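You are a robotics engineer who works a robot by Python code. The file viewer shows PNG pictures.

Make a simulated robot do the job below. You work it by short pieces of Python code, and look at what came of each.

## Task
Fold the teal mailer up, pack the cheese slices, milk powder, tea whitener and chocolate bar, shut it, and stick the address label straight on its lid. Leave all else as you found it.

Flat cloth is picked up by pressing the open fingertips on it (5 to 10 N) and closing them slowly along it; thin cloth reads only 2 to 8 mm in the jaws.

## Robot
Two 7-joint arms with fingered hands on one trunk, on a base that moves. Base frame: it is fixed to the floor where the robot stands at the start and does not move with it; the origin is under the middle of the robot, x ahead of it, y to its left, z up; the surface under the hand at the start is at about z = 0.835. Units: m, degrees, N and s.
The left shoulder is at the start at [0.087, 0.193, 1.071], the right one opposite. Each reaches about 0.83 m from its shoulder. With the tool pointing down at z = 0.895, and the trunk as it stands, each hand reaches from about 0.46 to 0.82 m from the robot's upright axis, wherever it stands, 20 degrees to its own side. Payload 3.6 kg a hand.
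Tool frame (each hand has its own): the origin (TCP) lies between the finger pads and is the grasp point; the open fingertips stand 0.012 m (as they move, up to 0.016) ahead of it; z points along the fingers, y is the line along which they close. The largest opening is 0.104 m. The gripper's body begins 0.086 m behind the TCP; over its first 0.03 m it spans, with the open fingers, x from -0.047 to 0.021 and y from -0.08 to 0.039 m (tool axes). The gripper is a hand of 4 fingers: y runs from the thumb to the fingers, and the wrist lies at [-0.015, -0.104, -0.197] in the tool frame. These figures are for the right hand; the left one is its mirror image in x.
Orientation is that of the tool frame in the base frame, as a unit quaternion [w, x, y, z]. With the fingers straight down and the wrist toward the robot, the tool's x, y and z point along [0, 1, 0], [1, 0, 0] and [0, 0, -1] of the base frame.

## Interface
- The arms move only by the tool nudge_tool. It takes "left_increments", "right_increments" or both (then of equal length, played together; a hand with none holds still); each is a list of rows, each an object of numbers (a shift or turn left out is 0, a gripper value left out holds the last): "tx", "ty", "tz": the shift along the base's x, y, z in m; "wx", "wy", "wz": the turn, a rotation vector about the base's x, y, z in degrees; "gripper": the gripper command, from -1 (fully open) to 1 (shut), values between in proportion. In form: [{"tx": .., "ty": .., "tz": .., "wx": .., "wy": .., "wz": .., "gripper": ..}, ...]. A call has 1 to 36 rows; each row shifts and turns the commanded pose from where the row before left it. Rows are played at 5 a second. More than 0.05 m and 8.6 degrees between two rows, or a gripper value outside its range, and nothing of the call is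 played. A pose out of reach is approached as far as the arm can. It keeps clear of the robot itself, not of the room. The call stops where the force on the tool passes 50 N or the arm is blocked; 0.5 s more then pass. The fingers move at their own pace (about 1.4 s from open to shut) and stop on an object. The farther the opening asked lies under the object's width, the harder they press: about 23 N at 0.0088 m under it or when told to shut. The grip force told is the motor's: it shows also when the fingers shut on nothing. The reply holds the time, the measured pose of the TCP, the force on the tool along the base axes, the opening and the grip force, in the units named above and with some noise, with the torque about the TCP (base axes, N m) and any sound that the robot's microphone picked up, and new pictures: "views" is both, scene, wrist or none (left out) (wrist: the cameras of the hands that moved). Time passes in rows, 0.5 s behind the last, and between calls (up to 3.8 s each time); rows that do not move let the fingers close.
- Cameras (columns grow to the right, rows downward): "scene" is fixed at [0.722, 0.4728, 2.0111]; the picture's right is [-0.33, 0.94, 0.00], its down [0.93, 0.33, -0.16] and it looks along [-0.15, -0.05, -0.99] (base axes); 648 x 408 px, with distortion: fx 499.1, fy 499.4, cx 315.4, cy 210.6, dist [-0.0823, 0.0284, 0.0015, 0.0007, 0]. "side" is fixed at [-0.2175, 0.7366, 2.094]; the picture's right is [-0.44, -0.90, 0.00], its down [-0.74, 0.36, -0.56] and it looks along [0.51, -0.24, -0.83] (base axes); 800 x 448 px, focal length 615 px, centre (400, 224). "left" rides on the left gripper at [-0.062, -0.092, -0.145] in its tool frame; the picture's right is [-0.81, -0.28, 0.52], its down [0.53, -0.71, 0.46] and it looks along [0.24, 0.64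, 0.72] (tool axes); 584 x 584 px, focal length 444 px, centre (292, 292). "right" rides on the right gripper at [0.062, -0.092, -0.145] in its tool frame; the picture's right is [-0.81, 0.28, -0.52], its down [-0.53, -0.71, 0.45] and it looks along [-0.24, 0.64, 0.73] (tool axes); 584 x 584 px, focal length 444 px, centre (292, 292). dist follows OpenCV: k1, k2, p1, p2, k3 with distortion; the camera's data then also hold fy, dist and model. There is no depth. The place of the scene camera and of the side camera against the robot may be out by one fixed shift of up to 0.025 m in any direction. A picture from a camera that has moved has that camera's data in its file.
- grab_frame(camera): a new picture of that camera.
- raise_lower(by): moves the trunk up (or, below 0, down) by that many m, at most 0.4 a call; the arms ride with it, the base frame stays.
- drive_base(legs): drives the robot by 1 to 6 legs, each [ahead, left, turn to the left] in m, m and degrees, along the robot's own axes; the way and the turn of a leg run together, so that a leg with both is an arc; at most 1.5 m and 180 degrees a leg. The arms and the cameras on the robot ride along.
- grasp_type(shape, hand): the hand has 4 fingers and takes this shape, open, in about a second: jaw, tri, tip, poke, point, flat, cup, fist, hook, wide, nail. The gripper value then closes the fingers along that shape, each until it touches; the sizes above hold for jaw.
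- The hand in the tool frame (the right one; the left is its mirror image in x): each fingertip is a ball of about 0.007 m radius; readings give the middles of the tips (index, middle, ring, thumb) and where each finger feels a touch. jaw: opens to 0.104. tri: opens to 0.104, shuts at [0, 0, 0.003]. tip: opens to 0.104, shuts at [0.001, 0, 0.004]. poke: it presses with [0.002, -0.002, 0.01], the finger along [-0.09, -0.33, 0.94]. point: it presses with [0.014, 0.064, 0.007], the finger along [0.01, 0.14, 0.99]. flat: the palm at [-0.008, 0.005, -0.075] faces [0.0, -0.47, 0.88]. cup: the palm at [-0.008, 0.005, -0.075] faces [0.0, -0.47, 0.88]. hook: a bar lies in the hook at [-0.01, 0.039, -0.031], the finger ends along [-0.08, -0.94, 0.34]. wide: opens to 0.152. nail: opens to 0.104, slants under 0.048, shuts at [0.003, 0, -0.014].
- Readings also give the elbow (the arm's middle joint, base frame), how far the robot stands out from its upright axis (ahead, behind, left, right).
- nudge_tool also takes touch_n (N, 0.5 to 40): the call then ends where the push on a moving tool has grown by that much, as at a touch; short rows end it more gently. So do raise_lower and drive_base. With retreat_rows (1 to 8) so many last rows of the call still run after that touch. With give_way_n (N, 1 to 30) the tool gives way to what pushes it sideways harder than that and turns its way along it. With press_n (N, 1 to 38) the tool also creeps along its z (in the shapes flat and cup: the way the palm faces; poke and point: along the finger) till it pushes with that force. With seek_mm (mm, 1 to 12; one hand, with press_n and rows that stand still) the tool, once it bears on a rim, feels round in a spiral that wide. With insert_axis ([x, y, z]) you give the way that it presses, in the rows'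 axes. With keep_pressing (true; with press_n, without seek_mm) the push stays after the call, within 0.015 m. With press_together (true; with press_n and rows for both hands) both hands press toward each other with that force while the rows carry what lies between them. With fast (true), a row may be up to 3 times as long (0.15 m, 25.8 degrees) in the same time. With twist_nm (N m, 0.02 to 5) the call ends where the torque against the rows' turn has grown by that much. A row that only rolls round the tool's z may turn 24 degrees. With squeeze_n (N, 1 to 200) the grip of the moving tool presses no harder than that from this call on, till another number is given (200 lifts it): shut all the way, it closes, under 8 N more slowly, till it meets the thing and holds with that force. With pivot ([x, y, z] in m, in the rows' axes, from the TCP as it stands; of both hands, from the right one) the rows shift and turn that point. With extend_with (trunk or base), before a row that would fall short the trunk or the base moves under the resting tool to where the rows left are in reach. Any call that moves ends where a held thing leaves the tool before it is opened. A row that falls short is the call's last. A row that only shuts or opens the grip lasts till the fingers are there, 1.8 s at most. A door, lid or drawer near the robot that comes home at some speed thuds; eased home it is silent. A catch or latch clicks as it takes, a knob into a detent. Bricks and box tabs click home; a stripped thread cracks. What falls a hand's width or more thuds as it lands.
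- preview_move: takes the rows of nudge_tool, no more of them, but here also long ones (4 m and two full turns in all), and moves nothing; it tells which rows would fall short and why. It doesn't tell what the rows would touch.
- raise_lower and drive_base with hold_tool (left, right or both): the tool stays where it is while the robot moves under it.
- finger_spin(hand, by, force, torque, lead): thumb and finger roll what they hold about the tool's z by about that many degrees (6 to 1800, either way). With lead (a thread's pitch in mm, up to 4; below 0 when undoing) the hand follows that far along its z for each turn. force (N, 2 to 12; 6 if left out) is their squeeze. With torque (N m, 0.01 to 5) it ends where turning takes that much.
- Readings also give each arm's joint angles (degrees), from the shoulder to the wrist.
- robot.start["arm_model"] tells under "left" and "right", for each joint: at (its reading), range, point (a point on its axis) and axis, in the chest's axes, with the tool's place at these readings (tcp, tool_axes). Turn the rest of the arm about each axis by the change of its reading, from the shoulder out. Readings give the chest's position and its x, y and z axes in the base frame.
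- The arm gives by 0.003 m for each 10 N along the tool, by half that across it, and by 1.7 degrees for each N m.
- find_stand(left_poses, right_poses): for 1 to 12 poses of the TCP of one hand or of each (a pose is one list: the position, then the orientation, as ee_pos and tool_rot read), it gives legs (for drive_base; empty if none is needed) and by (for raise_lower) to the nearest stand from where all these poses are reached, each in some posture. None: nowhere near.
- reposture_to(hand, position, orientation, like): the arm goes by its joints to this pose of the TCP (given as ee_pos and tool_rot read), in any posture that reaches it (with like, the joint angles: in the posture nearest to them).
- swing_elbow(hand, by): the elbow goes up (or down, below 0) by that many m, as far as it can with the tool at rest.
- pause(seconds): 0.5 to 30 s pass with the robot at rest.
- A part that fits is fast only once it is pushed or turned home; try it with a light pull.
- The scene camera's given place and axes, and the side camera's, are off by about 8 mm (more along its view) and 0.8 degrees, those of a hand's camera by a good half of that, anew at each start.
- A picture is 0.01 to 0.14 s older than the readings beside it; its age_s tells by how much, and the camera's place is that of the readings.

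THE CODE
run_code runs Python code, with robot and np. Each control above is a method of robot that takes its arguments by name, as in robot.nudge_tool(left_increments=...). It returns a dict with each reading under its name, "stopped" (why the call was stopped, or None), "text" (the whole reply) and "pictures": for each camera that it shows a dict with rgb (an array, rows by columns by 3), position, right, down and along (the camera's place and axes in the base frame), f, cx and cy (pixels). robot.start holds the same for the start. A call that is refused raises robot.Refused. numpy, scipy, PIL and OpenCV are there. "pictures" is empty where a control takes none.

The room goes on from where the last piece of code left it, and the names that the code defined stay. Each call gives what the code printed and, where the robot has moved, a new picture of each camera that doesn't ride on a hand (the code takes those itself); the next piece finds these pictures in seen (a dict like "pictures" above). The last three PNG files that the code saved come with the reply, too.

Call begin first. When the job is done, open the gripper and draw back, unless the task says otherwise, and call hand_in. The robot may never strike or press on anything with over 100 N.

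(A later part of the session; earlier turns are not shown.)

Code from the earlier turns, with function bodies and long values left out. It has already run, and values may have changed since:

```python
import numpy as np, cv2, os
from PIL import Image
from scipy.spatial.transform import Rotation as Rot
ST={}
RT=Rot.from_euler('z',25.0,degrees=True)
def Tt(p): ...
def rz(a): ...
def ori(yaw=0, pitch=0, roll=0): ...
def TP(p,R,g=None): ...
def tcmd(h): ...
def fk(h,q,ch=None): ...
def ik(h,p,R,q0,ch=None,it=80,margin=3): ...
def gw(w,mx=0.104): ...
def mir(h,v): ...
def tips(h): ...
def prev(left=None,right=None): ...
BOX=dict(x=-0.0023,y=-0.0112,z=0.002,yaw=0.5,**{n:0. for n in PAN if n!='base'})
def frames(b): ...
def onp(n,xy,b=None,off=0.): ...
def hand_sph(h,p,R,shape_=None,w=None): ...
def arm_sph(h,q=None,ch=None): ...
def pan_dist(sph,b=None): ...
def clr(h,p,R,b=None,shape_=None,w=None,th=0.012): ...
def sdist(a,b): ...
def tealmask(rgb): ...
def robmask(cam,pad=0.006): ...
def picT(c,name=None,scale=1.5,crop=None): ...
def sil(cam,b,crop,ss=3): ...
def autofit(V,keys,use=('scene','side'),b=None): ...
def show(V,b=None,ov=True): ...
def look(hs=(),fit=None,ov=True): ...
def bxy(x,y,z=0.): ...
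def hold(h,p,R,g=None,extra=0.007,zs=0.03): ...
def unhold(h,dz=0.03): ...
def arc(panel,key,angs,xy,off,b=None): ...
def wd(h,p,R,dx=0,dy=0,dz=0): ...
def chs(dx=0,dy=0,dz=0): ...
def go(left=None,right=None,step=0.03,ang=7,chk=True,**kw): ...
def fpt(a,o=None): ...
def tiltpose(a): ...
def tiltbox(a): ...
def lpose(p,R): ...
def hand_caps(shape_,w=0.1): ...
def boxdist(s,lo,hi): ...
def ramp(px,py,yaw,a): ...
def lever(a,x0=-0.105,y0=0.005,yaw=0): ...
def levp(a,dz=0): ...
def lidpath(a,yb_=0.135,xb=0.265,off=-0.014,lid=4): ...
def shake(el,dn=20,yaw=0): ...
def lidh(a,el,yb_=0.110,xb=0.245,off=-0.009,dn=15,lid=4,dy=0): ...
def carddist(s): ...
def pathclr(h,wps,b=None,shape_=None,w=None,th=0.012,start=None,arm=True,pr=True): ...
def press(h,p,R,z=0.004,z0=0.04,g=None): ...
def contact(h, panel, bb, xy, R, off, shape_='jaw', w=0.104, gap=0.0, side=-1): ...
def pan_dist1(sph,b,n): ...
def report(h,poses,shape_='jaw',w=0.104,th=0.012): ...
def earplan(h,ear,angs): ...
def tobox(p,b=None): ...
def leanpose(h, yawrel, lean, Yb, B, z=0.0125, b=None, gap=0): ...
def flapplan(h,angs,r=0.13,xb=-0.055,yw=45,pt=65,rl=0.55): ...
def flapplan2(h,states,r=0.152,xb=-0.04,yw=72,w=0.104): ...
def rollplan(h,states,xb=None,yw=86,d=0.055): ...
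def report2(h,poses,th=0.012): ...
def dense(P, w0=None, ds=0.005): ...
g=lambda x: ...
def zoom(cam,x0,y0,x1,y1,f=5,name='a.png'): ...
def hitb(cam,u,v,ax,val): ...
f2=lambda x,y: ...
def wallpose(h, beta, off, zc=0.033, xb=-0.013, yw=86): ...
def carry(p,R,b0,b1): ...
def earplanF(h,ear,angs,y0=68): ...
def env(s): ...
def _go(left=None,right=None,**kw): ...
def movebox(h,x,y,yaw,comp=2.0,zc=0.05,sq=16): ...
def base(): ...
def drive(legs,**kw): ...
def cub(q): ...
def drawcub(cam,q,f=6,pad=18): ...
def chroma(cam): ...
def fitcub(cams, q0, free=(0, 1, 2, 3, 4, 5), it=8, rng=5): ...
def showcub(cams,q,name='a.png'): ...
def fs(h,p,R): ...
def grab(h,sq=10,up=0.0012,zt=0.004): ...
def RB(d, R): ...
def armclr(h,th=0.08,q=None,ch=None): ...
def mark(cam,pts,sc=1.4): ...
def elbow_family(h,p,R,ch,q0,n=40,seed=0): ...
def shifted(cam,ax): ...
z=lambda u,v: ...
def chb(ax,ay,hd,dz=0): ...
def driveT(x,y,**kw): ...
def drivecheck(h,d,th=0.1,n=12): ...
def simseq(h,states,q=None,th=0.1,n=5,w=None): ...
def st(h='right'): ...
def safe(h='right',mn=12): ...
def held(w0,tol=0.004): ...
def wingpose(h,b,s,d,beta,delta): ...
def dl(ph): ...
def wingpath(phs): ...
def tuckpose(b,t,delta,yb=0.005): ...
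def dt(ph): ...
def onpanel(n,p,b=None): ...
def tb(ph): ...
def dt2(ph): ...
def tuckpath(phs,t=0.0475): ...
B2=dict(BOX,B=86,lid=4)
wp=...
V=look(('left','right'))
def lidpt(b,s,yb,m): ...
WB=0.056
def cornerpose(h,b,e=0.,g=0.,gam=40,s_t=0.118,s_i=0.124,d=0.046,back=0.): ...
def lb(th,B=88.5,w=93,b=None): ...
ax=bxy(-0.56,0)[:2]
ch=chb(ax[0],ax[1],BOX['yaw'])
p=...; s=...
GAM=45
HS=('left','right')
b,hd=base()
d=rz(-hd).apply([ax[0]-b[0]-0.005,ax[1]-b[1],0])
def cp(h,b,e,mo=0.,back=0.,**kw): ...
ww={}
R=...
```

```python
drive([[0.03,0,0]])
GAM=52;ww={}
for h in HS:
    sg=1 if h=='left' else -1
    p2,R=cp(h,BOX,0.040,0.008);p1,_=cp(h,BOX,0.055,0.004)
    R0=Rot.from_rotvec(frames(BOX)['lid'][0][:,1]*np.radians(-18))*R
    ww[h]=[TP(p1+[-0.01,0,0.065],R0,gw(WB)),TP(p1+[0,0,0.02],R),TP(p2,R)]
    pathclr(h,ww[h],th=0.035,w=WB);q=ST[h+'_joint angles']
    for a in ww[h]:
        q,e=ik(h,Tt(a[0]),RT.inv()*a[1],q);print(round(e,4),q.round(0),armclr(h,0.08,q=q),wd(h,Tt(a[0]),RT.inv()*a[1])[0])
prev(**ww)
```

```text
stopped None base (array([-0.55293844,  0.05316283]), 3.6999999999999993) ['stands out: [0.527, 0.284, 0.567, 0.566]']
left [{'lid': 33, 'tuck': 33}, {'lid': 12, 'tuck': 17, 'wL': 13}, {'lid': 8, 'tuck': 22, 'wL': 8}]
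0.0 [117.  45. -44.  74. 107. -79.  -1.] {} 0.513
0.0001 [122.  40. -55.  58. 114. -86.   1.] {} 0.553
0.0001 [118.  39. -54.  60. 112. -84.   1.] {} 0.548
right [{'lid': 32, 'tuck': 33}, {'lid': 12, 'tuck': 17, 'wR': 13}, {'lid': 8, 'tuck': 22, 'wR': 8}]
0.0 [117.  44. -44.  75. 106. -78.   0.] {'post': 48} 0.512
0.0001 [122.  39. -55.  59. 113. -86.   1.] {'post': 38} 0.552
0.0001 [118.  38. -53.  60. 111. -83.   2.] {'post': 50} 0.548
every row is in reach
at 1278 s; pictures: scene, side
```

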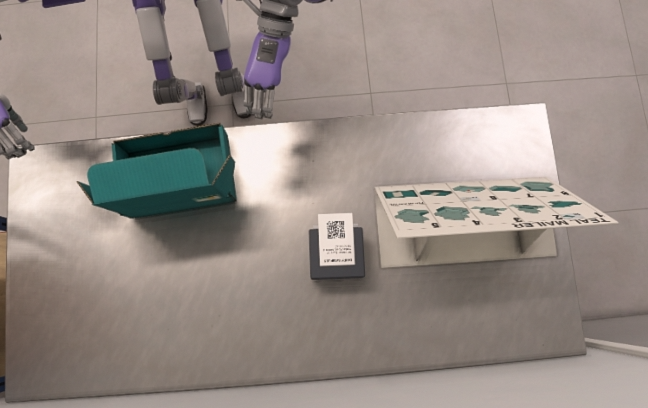

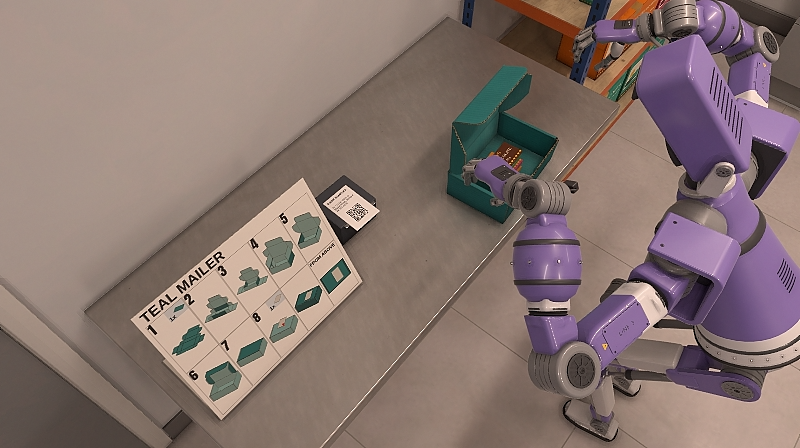

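```python
go(**{h:ww[h][0] for h in HS},step=0.025,ang=6,quiet=True);safe('right')
go(**{h:ww[h][1:] for h in HS},step=0.01,ang=4,still=1);st('right');st('left')
V=look(HS);BOX.update(autofit(V,['x','y','yaw','lid','wL','wR'],use=('scene','side','left','right')));show(V)
for h in HS: print(h,onpanel('lid',tips(h)).round(4)-[0.1625,0,0])
```

```text
[ 0.059 -0.066  0.27 ] [120.  46. -50.  74. 111. -75.  -1.] elbow [-0.21  -0.326  0.246] {'post': 48, 'h_lid': 32, 'h_tuck': 32, 'h_wR': 39, 'h_post': 74}
t=1281.9 stopped=None
  left T=[0.0522 0.2419 0.2048] F=[ 0.   0.3 -0.3] w=0.0543 gf=0.1
  right T=[ 0.0716 -0.0519  0.204 ] F=[-0.1 -0.2  1.1] w=0.0551 gf=0.1
   [ 0.072 -0.052  0.204] [118.  38. -54.  60. 111. -83.   2.] elbow [-0.184 -0.289  0.23 ] {'post': 52, 'h_lid': 8, 'h_tuck': 26, 'h_wR': 8}
   [0.052 0.242 0.205] [118.  39. -53.  61. 111. -84.   2.] elbow [-0.233  0.446  0.228] {'h_lid': 7, 'h_tuck': 25, 'h_wL': 7}
{'x': -0.019, 'y': 0.0888, 'yaw': 3.9515, 'lid': 0.53, 'wL': 28.3281, 'wR': 53.546}
left [[ 0.1254  0.1218 -0.0135]
 [ 0.115   0.1329 -0.0233]
 [ 0.1073  0.1444 -0.0313]
 [ 0.1171  0.1667  0.0399]]
right [[ 0.1236 -0.1205 -0.0131]
 [ 0.1132 -0.1311 -0.0216]
 [ 0.1068 -0.1433 -0.0305]
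 [ 0.1157 -0.1653  0.0416]]
at 1282 s; pictures: scene, side, fixed.png, hands.png
```

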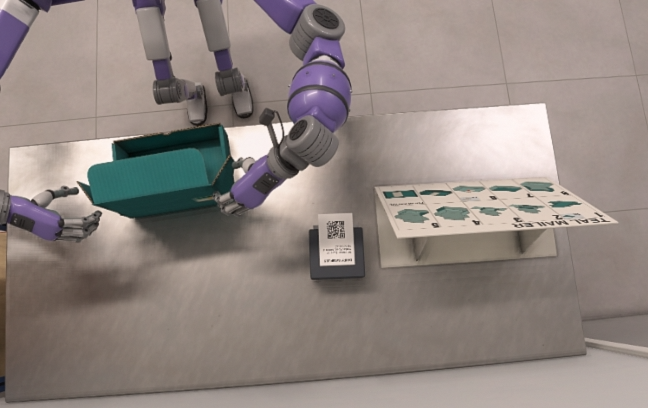

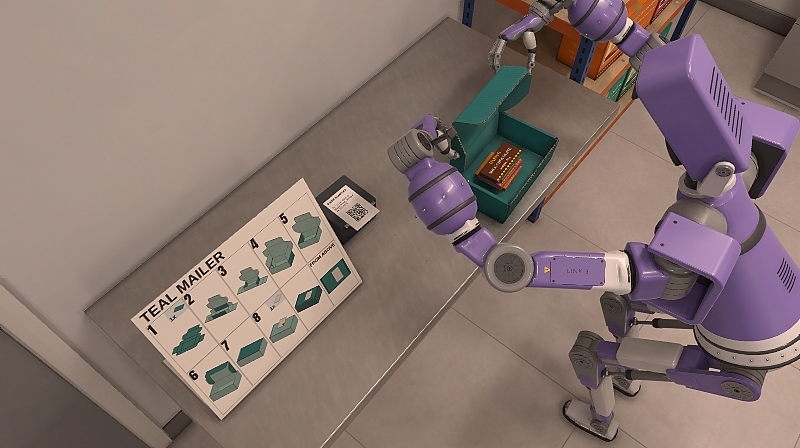

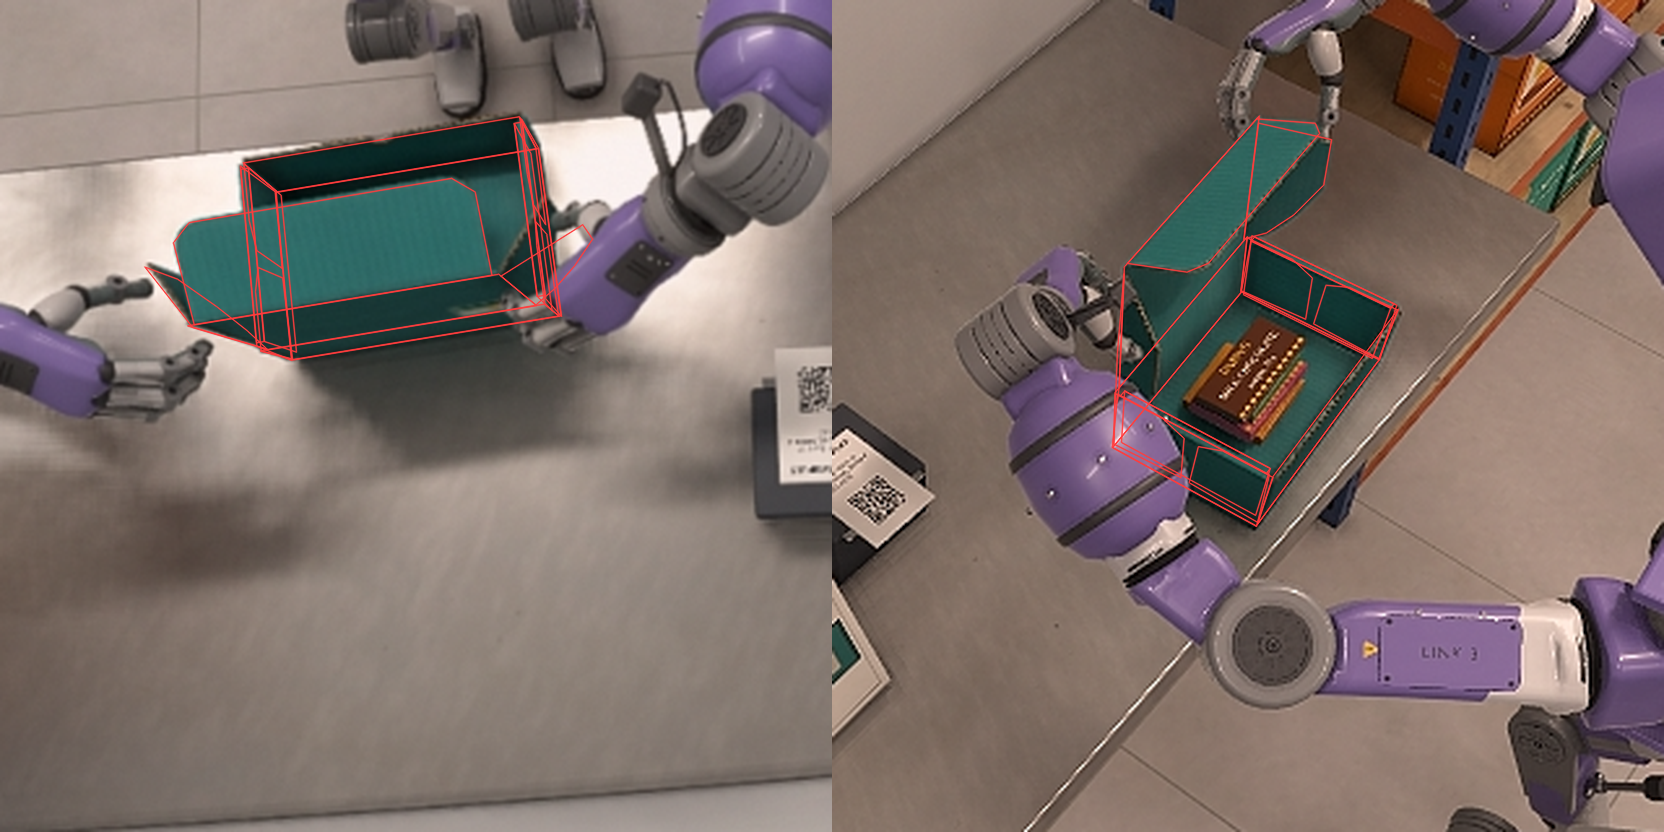

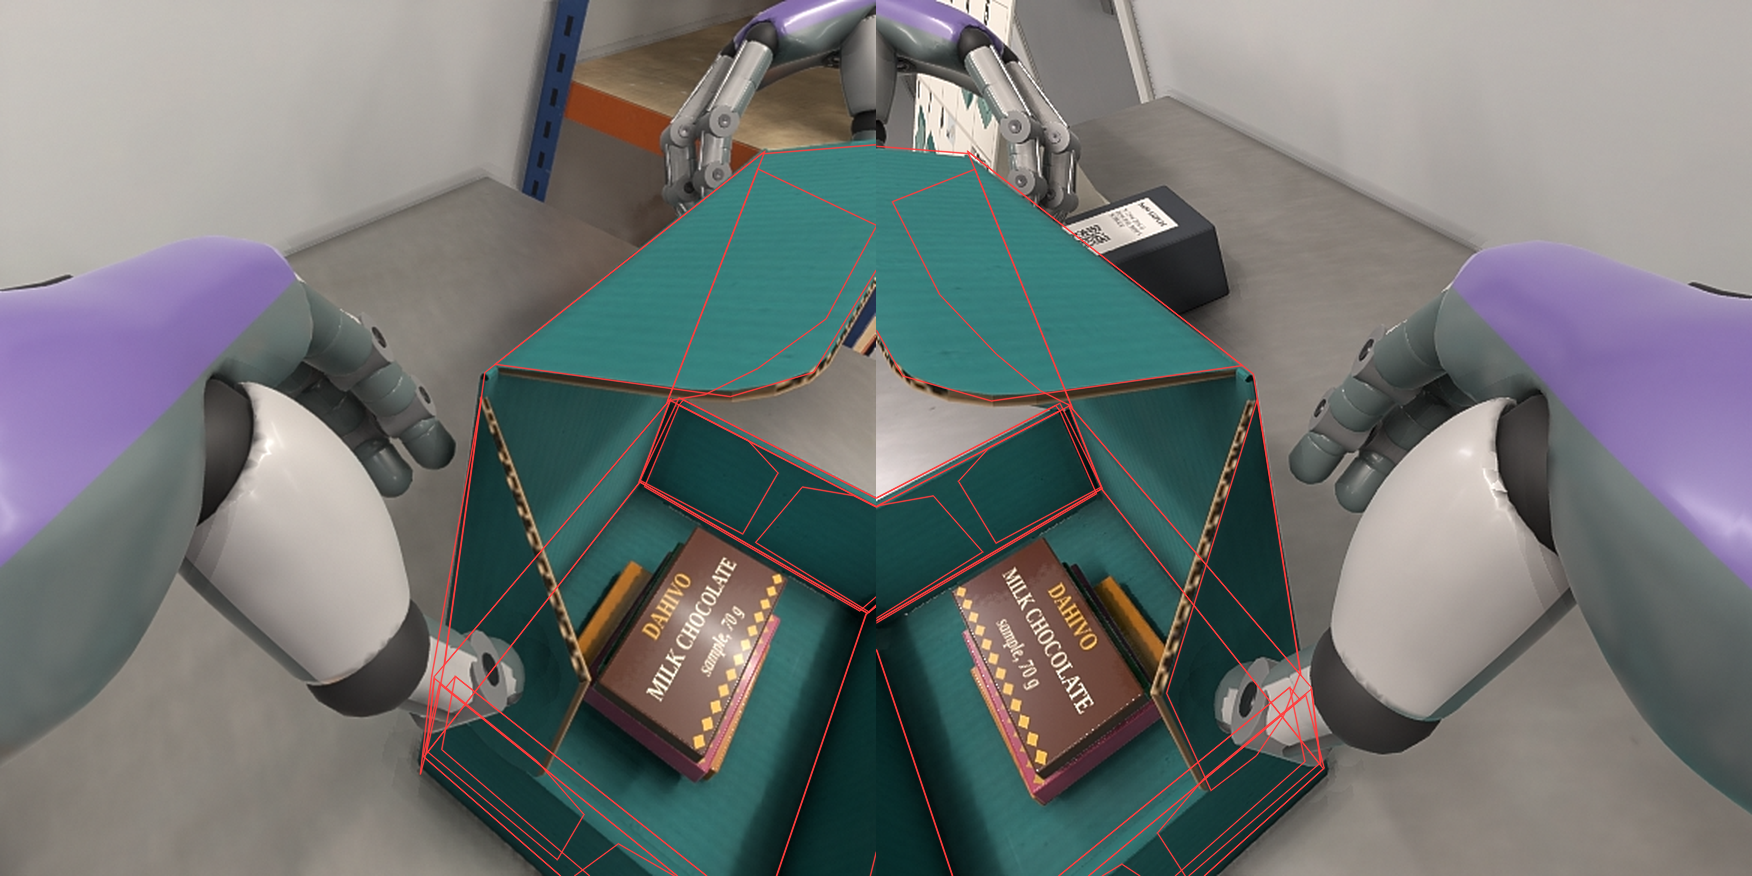

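```python
BOX.update(wL=58,wR=58,lid=1.5)
B3=dict(BOX)
wp={h:[TP(*cp(h,B3,e,mo)) for e,mo in[(0.03,0.006),(0.015,0.003),(-0.003,0.002)]] for h in HS}
go(**wp,step=0.003,still=3)
BOX.update(wL=92,wR=92)
V=look(HS);BOX.update(autofit(V,['x','y','yaw','lid'],use=('scene','side','left','right')));show(V)
for h in HS: print(h,onpanel('lid',tips(h)).round(4)-[0.1625,0,0])
```

```text
t=1286.4 stopped=None
  left T=[0.0496 0.2    0.2052] F=[0.8 2.8 0. ] w=0.0516 gf=0.3
  right T=[ 0.0655 -0.01    0.2045] F=[-1.2 -2.3  0.2] w=0.0566 gf=0.1
  # left_touch: [[-0.0092, 0.027, 0.0054], -, -, [-0.0033, -0.0313, 0.0063]]
  # right_touch: [-, -, -, [0.0043, -0.0326, 0.0069]]
{'x': -0.0185, 'y': 0.0882, 'yaw': 4.132, 'lid': 1.3454}
left [[ 0.1241  0.0823 -0.007 ]
 [ 0.1136  0.0929 -0.0157]
 [ 0.1056  0.1086 -0.0217]
 [ 0.117   0.1259  0.043 ]]
right [[ 0.1235 -0.078  -0.011 ]
 [ 0.1129 -0.0886 -0.0193]
 [ 0.1063 -0.1009 -0.028 ]
 [ 0.1169 -0.1225  0.0441]]
at 1286 s; pictures: scene, side, fixed.png, hands.png
```

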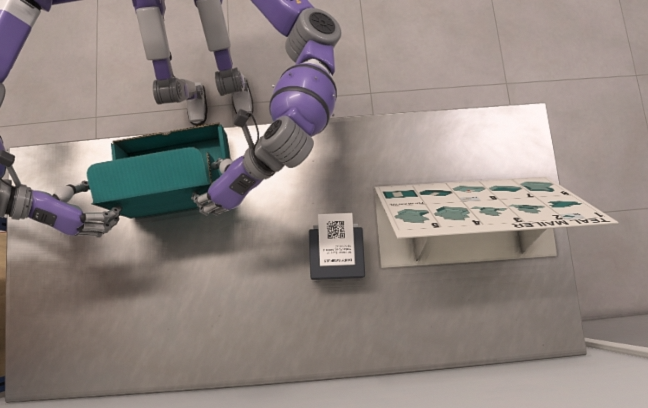

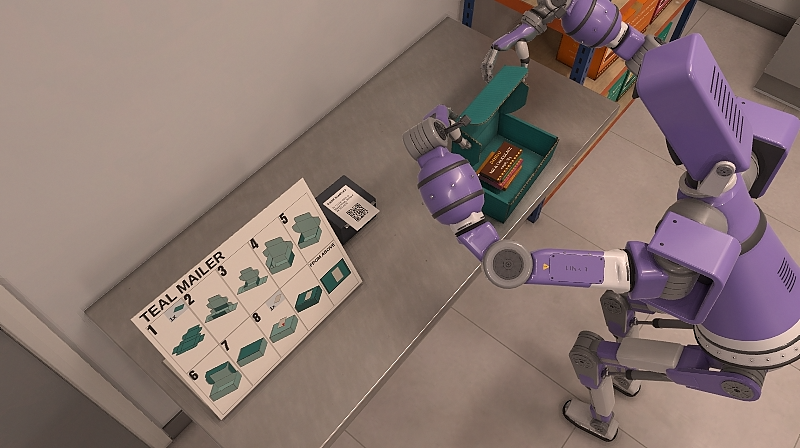

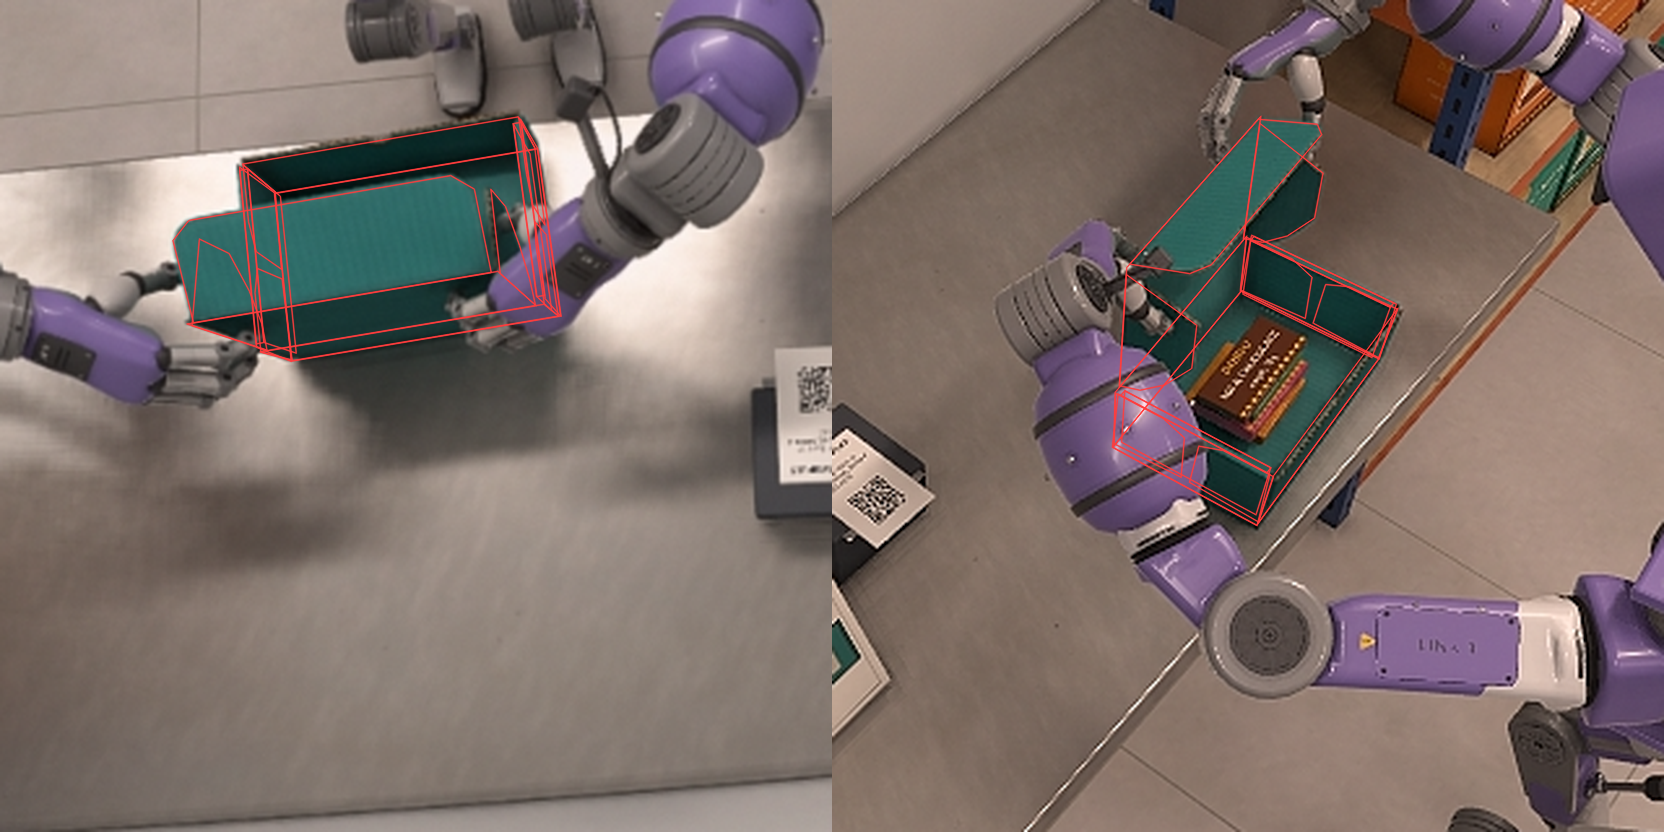

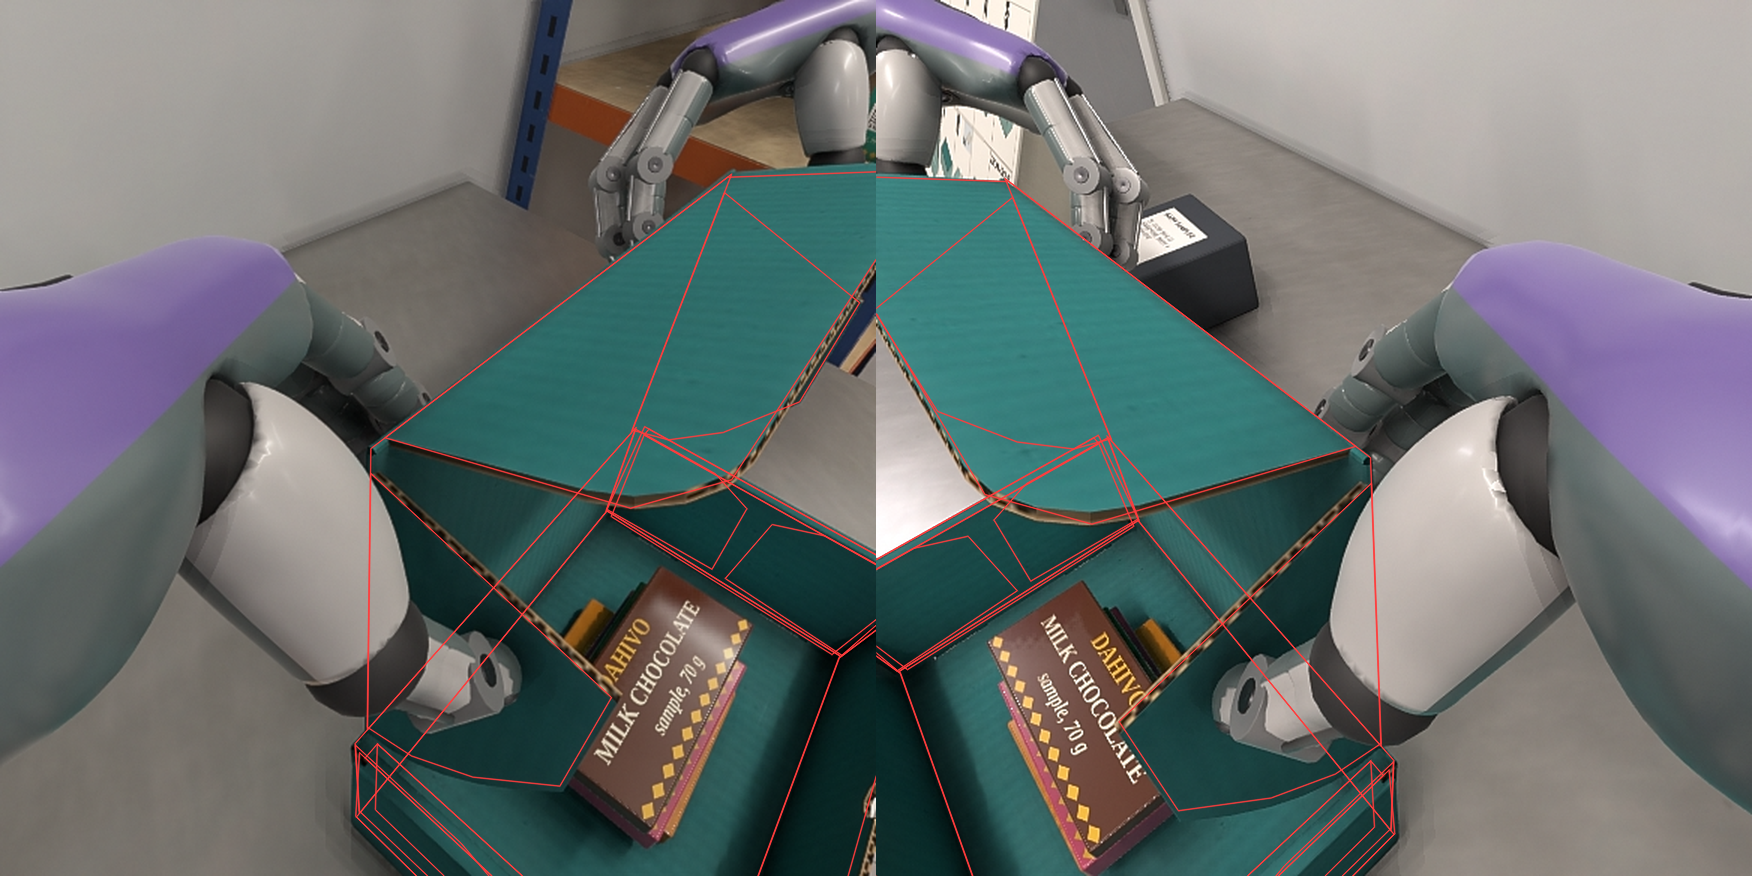

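```python
B3=dict(B3,y=0.0886)
def lb2(th): return lb(th,B=float(np.interp(th,[0,25],[86.7,89])),w=93,b=B3)
def swing(ths,e=-0.003): return {h:[TP(*cp(h,lb2(th),e,np.interp(th,[0,6],[0.002,0]))) for th in ths] for h in HS}
wp=swing(np.arange(0,31,2.5));prev(**wp)
go(**wp,step=0.008,ang=4,still=2)
BOX.update(lb2(30))
V=look(HS);BOX.update(autofit(V,['x','y','yaw','lid'],use=('scene','side','left','right')));show(V)
for h in HS: print(h,onpanel('lid',tips(h)).round(4)-[0.1625,0,0])
```

```text
every row is in reach
t=1289.6 stopped=None
  left T=[-0.0194  0.1932  0.1812] F=[1.3 1.8 1.8] w=0.0518 gf=0.3
  right T=[-0.0031 -0.0141  0.1812] F=[-0.  -1.4  0.2] w=0.0558 gf=0.0
  # left_touch: [[-0.0085, 0.0288, 0.0054], -, -, [-0.0023, -0.031, 0.0054]]
  # right_touch: [-, -, -, [0.004, -0.0325, 0.0062]]
{'x': -0.0266, 'y': 0.0854, 'yaw': 4.6489, 'lid': 27.7811}
left [[ 0.1214  0.0819 -0.0064]
 [ 0.1112  0.0928 -0.0148]
 [ 0.1034  0.1083 -0.0213]
 [ 0.1113  0.1262  0.0437]]
right [[ 0.1213 -0.0752 -0.0086]
 [ 0.1113 -0.086  -0.0173]
 [ 0.1053 -0.0983 -0.0262]
 [ 0.1124 -0.1196  0.0463]]
at 1290 s; pictures: scene, side, fixed.png, hands.png
```

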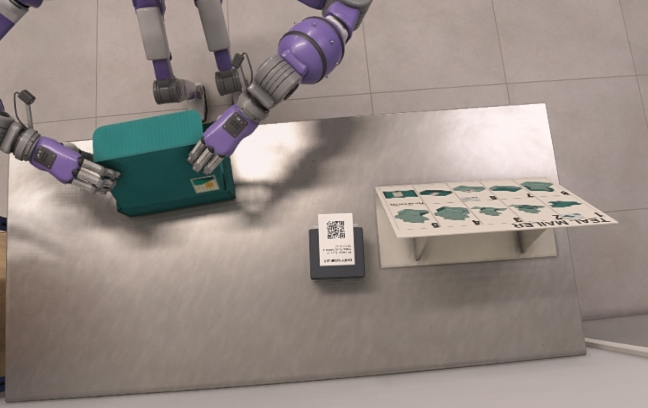

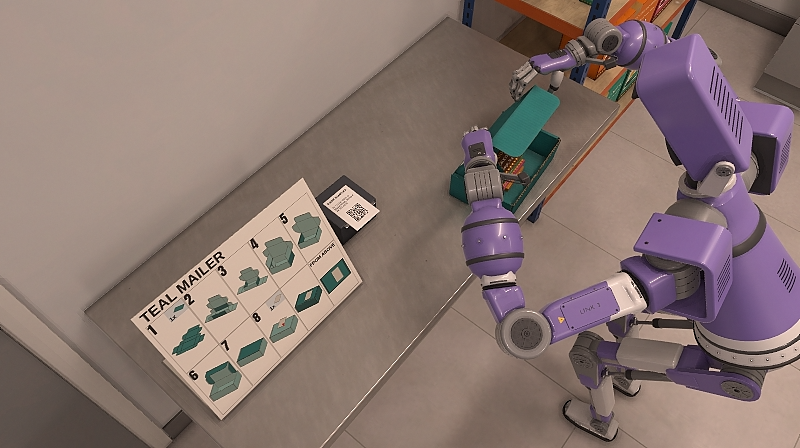

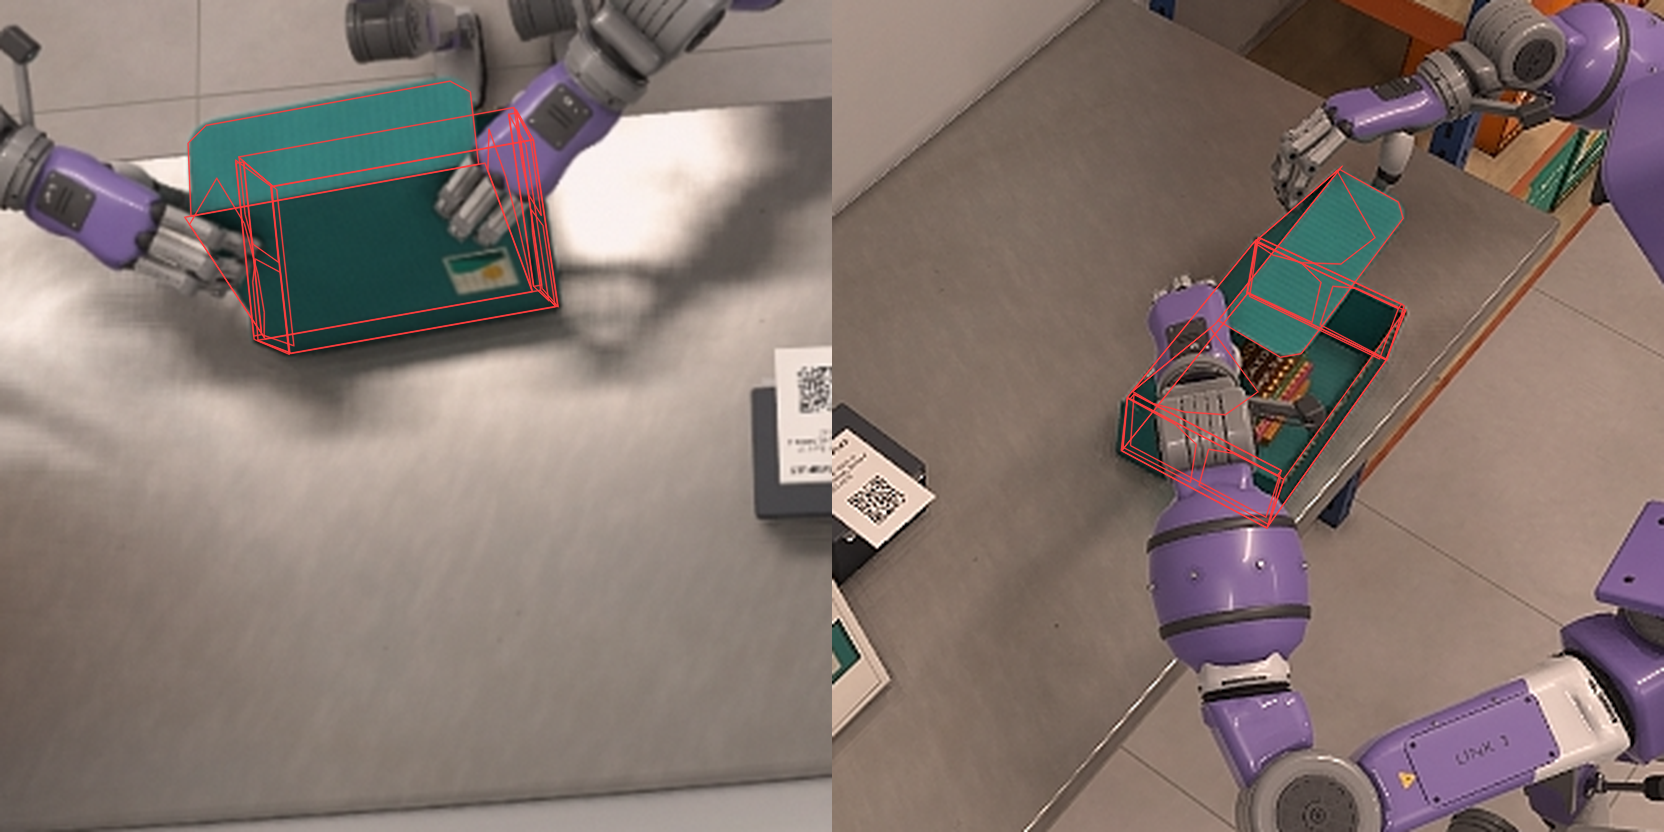

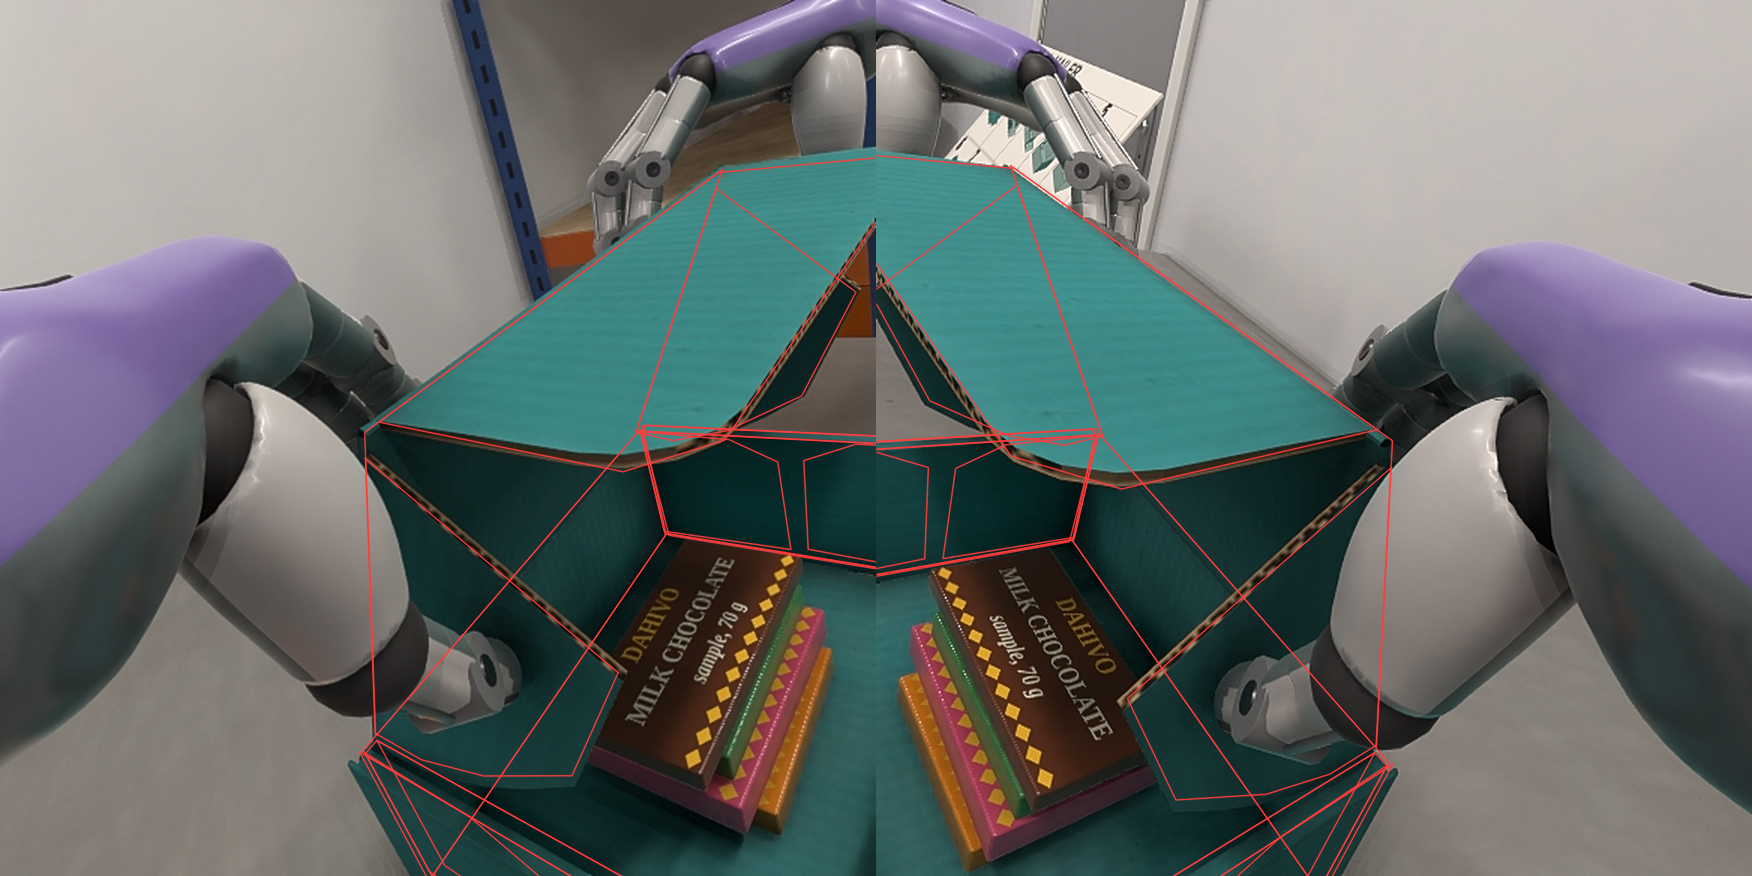

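```python
BOX.update(autofit(V,['x','y','yaw','B','lid','tuck','pitch'],use=('scene','side','left','right')));show(V)
a=g(cv2.resize(V['left']['rgb'][440:584,200:440],None,fx=3.6,fy=3.6,interpolation=cv2.INTER_CUBIC));b_=g(cv2.resize(V['right']['rgb'][440:584,144:384],None,fx=3.6,fy=3.6,interpolation=cv2.INTER_CUBIC))
Image.fromarray(np.hstack([a,b_])).save('a.png')
for h in HS: print(h,onpanel('lid',tips(h)).round(4)-[0.1625,0,0])
```

```text
{'x': -0.0209, 'y': 0.0862, 'yaw': 5.0109, 'B': 93.9326, 'lid': 22.1277, 'tuck': 68.4998, 'pitch': -0.4912}
left [[ 0.1199  0.0815 -0.0079]
 [ 0.1097  0.0922 -0.0164]
 [ 0.1019  0.1077 -0.023 ]
 [ 0.1095  0.126   0.0419]]
right [[ 0.1203 -0.0757 -0.0091]
 [ 0.1103 -0.0865 -0.0179]
 [ 0.1044 -0.099  -0.0268]
 [ 0.1112 -0.1198  0.0459]]
at 1290 s; pictures: fixed.png, hands.png, a.png
```

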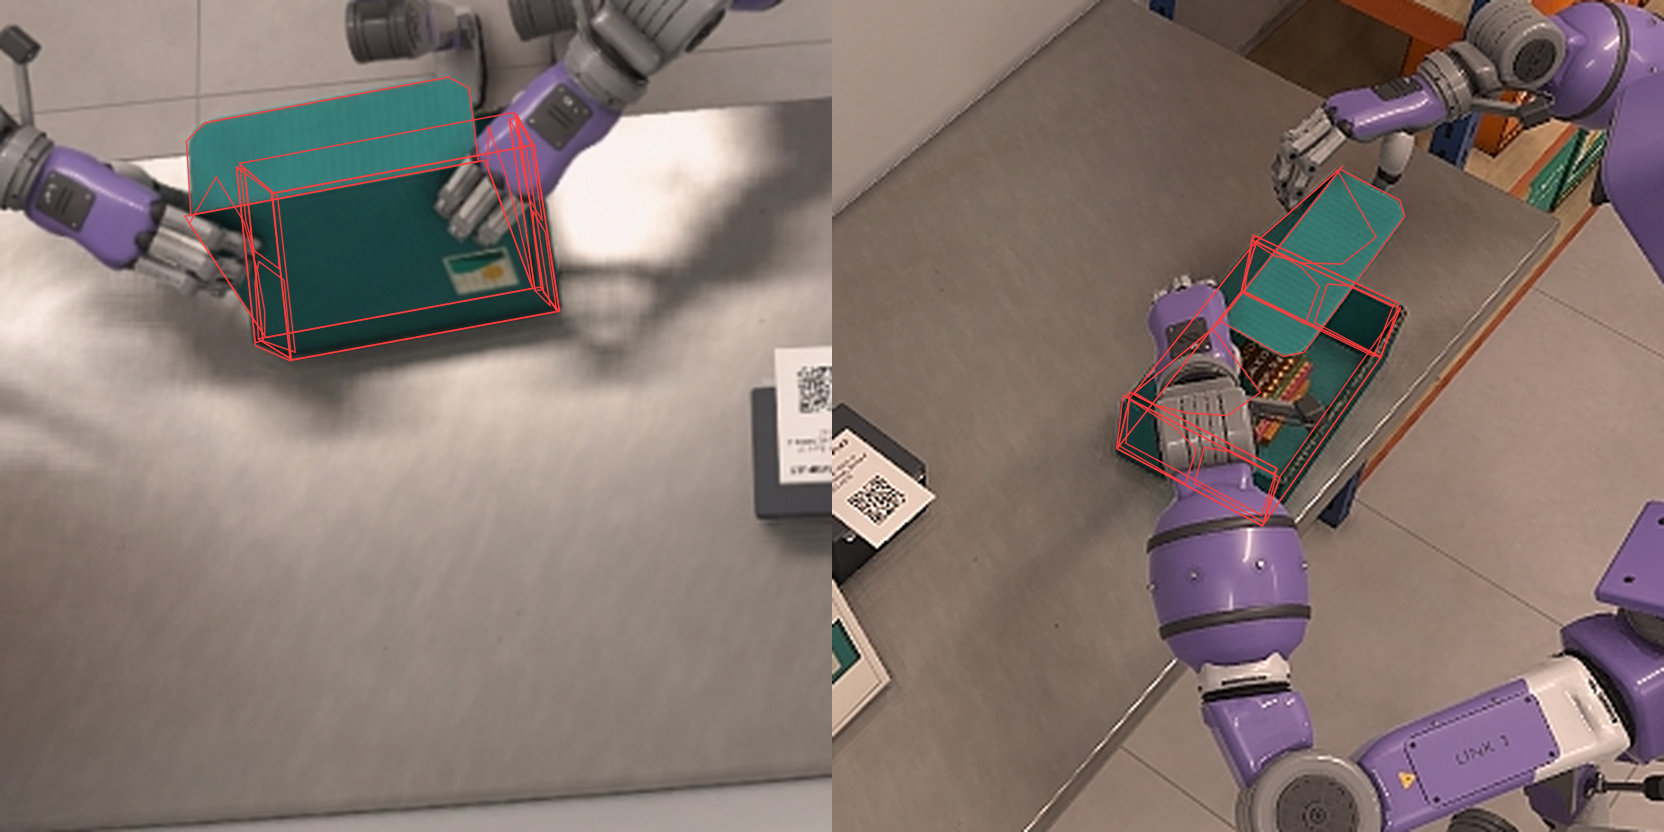

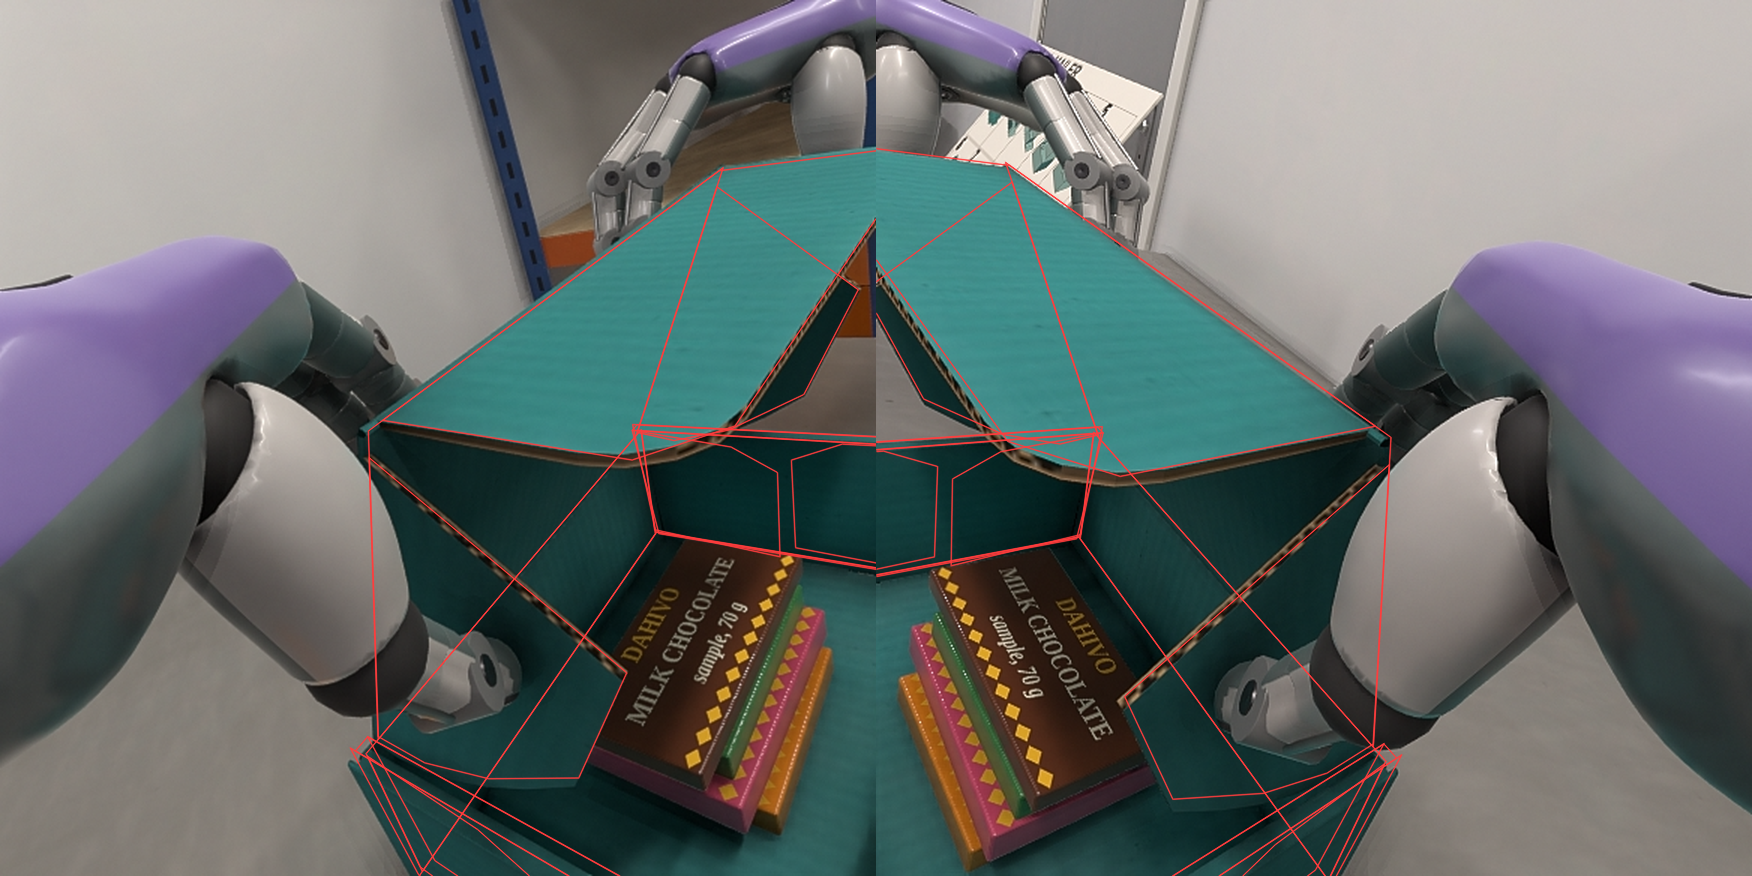

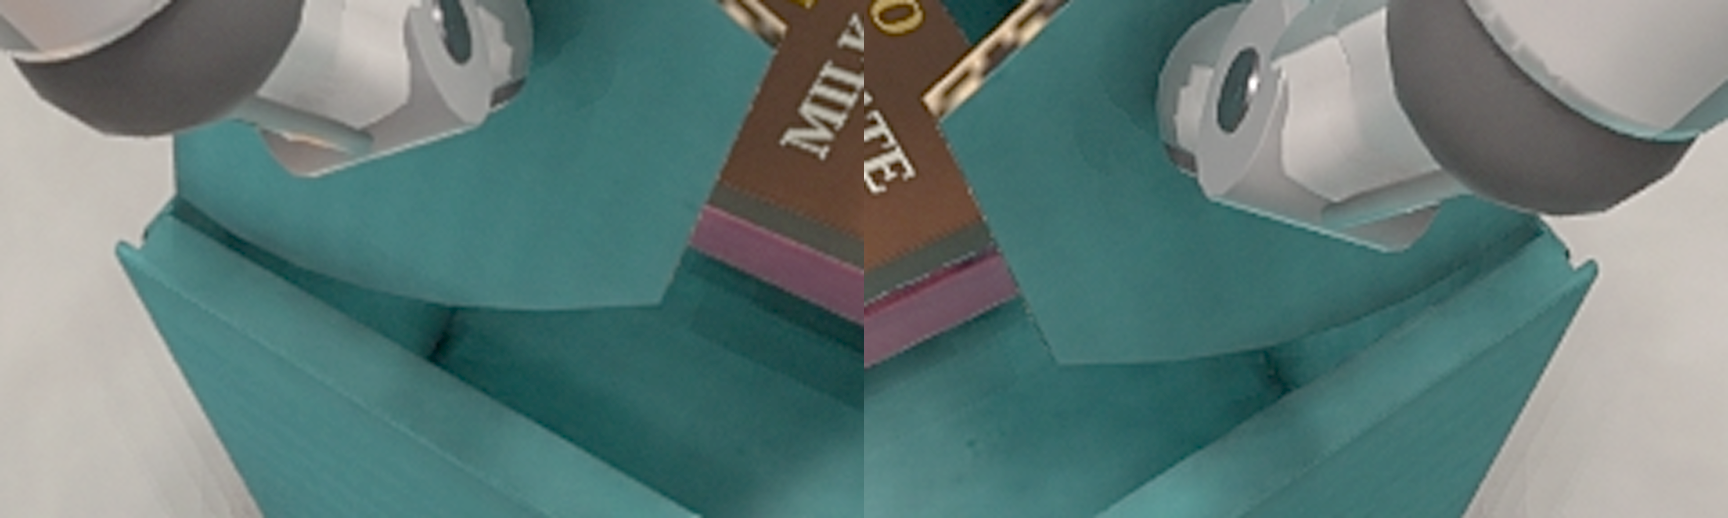

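```python
B3=dict(BOX,x=-0.0235,y=0.0875,yaw=4.6,pitch=0)
def lb2(th): return lb(th,B=91.5,w=93,b=B3)
def swing(ths,e=-0.003): return {h:[TP(*cp(h,lb2(th),e,0)) for th in ths] for h in HS}
wp=swing(np.arange(30,59,2.5));prev(**wp)
for h in HS: print(tcmd(h)[0].round(4),Tt(wp[h][0][0]).round(4))
go(**wp,step=0.008,ang=4,still=2)
BOX.update(lb2(57.5))
V=look(HS);BOX.update(autofit(V,['x','y','yaw','B','lid','tuck'],use=('scene','side','left','right')));show(V)
for h in HS: print(h,onpanel('lid',tips(h)).round(4)-[0.1625,0,0]);st(h)
```

```text
every row is in reach
[-0.0178  0.1932  0.1807] [-0.027   0.1918  0.1807]
[-0.0035 -0.0149  0.1807] [-0.0103 -0.0161  0.1807]
t=1293.1 stopped=None
  left T=[-0.0654  0.1888  0.1358] F=[0.4 1.7 1.7] w=0.0516 gf=0.2
  right T=[-0.0448 -0.0189  0.1348] F=[ 0.  -1.4  0.8] w=0.0583 gf=4.0
  # left_touch: [[-0.009, 0.0269, 0.0052], -, -, [-0.0029, -0.031, 0.0059]]
  # right_touch: [-, -, -, [0.0048, -0.0313, 0.0076]]
{'x': -0.0225, 'y': 0.0883, 'yaw': 4.91, 'B': 98.4434, 'lid': 47.2492, 'tuck': 67.9594}
left [[ 0.1188  0.0796 -0.0078]
 [ 0.1085  0.09   -0.016 ]
 [ 0.1006  0.1056 -0.0223]
 [ 0.1103  0.1231  0.0426]]
   [-0.065  0.189  0.136] [ 76.  74. -45. 132.  66. -14.  10.] elbow [-0.41   0.551  0.174] {'h_F': 39, 'h_lid': 0, 'h_tuck': 16, 'h_eFL': 22, 'h_eBL': 63, 'h_sL': 18, 'h_tL': 18, 'h_iL': 18, 'h_wL': -3}
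right [[ 0.115  -0.0799 -0.0091]
 [ 0.1055 -0.0894 -0.0195]
 [ 0.0992 -0.1016 -0.0284]
 [ 0.1088 -0.1231  0.0442]]
   [-0.045 -0.019  0.135] [ 81.  74. -50. 129.  82. -13.  -6.] elbow [-0.344 -0.419  0.178] {'h_F': 38, 'h_lid': 3, 'h_tuck': 19, 'h_eFR': 18, 'h_eBR': 59, 'h_sR': 14, 'h_tR': 14, 'h_iR': 15, 'h_wR': 0}
at 1293 s; pictures: scene, side, fixed.png, hands.png
```

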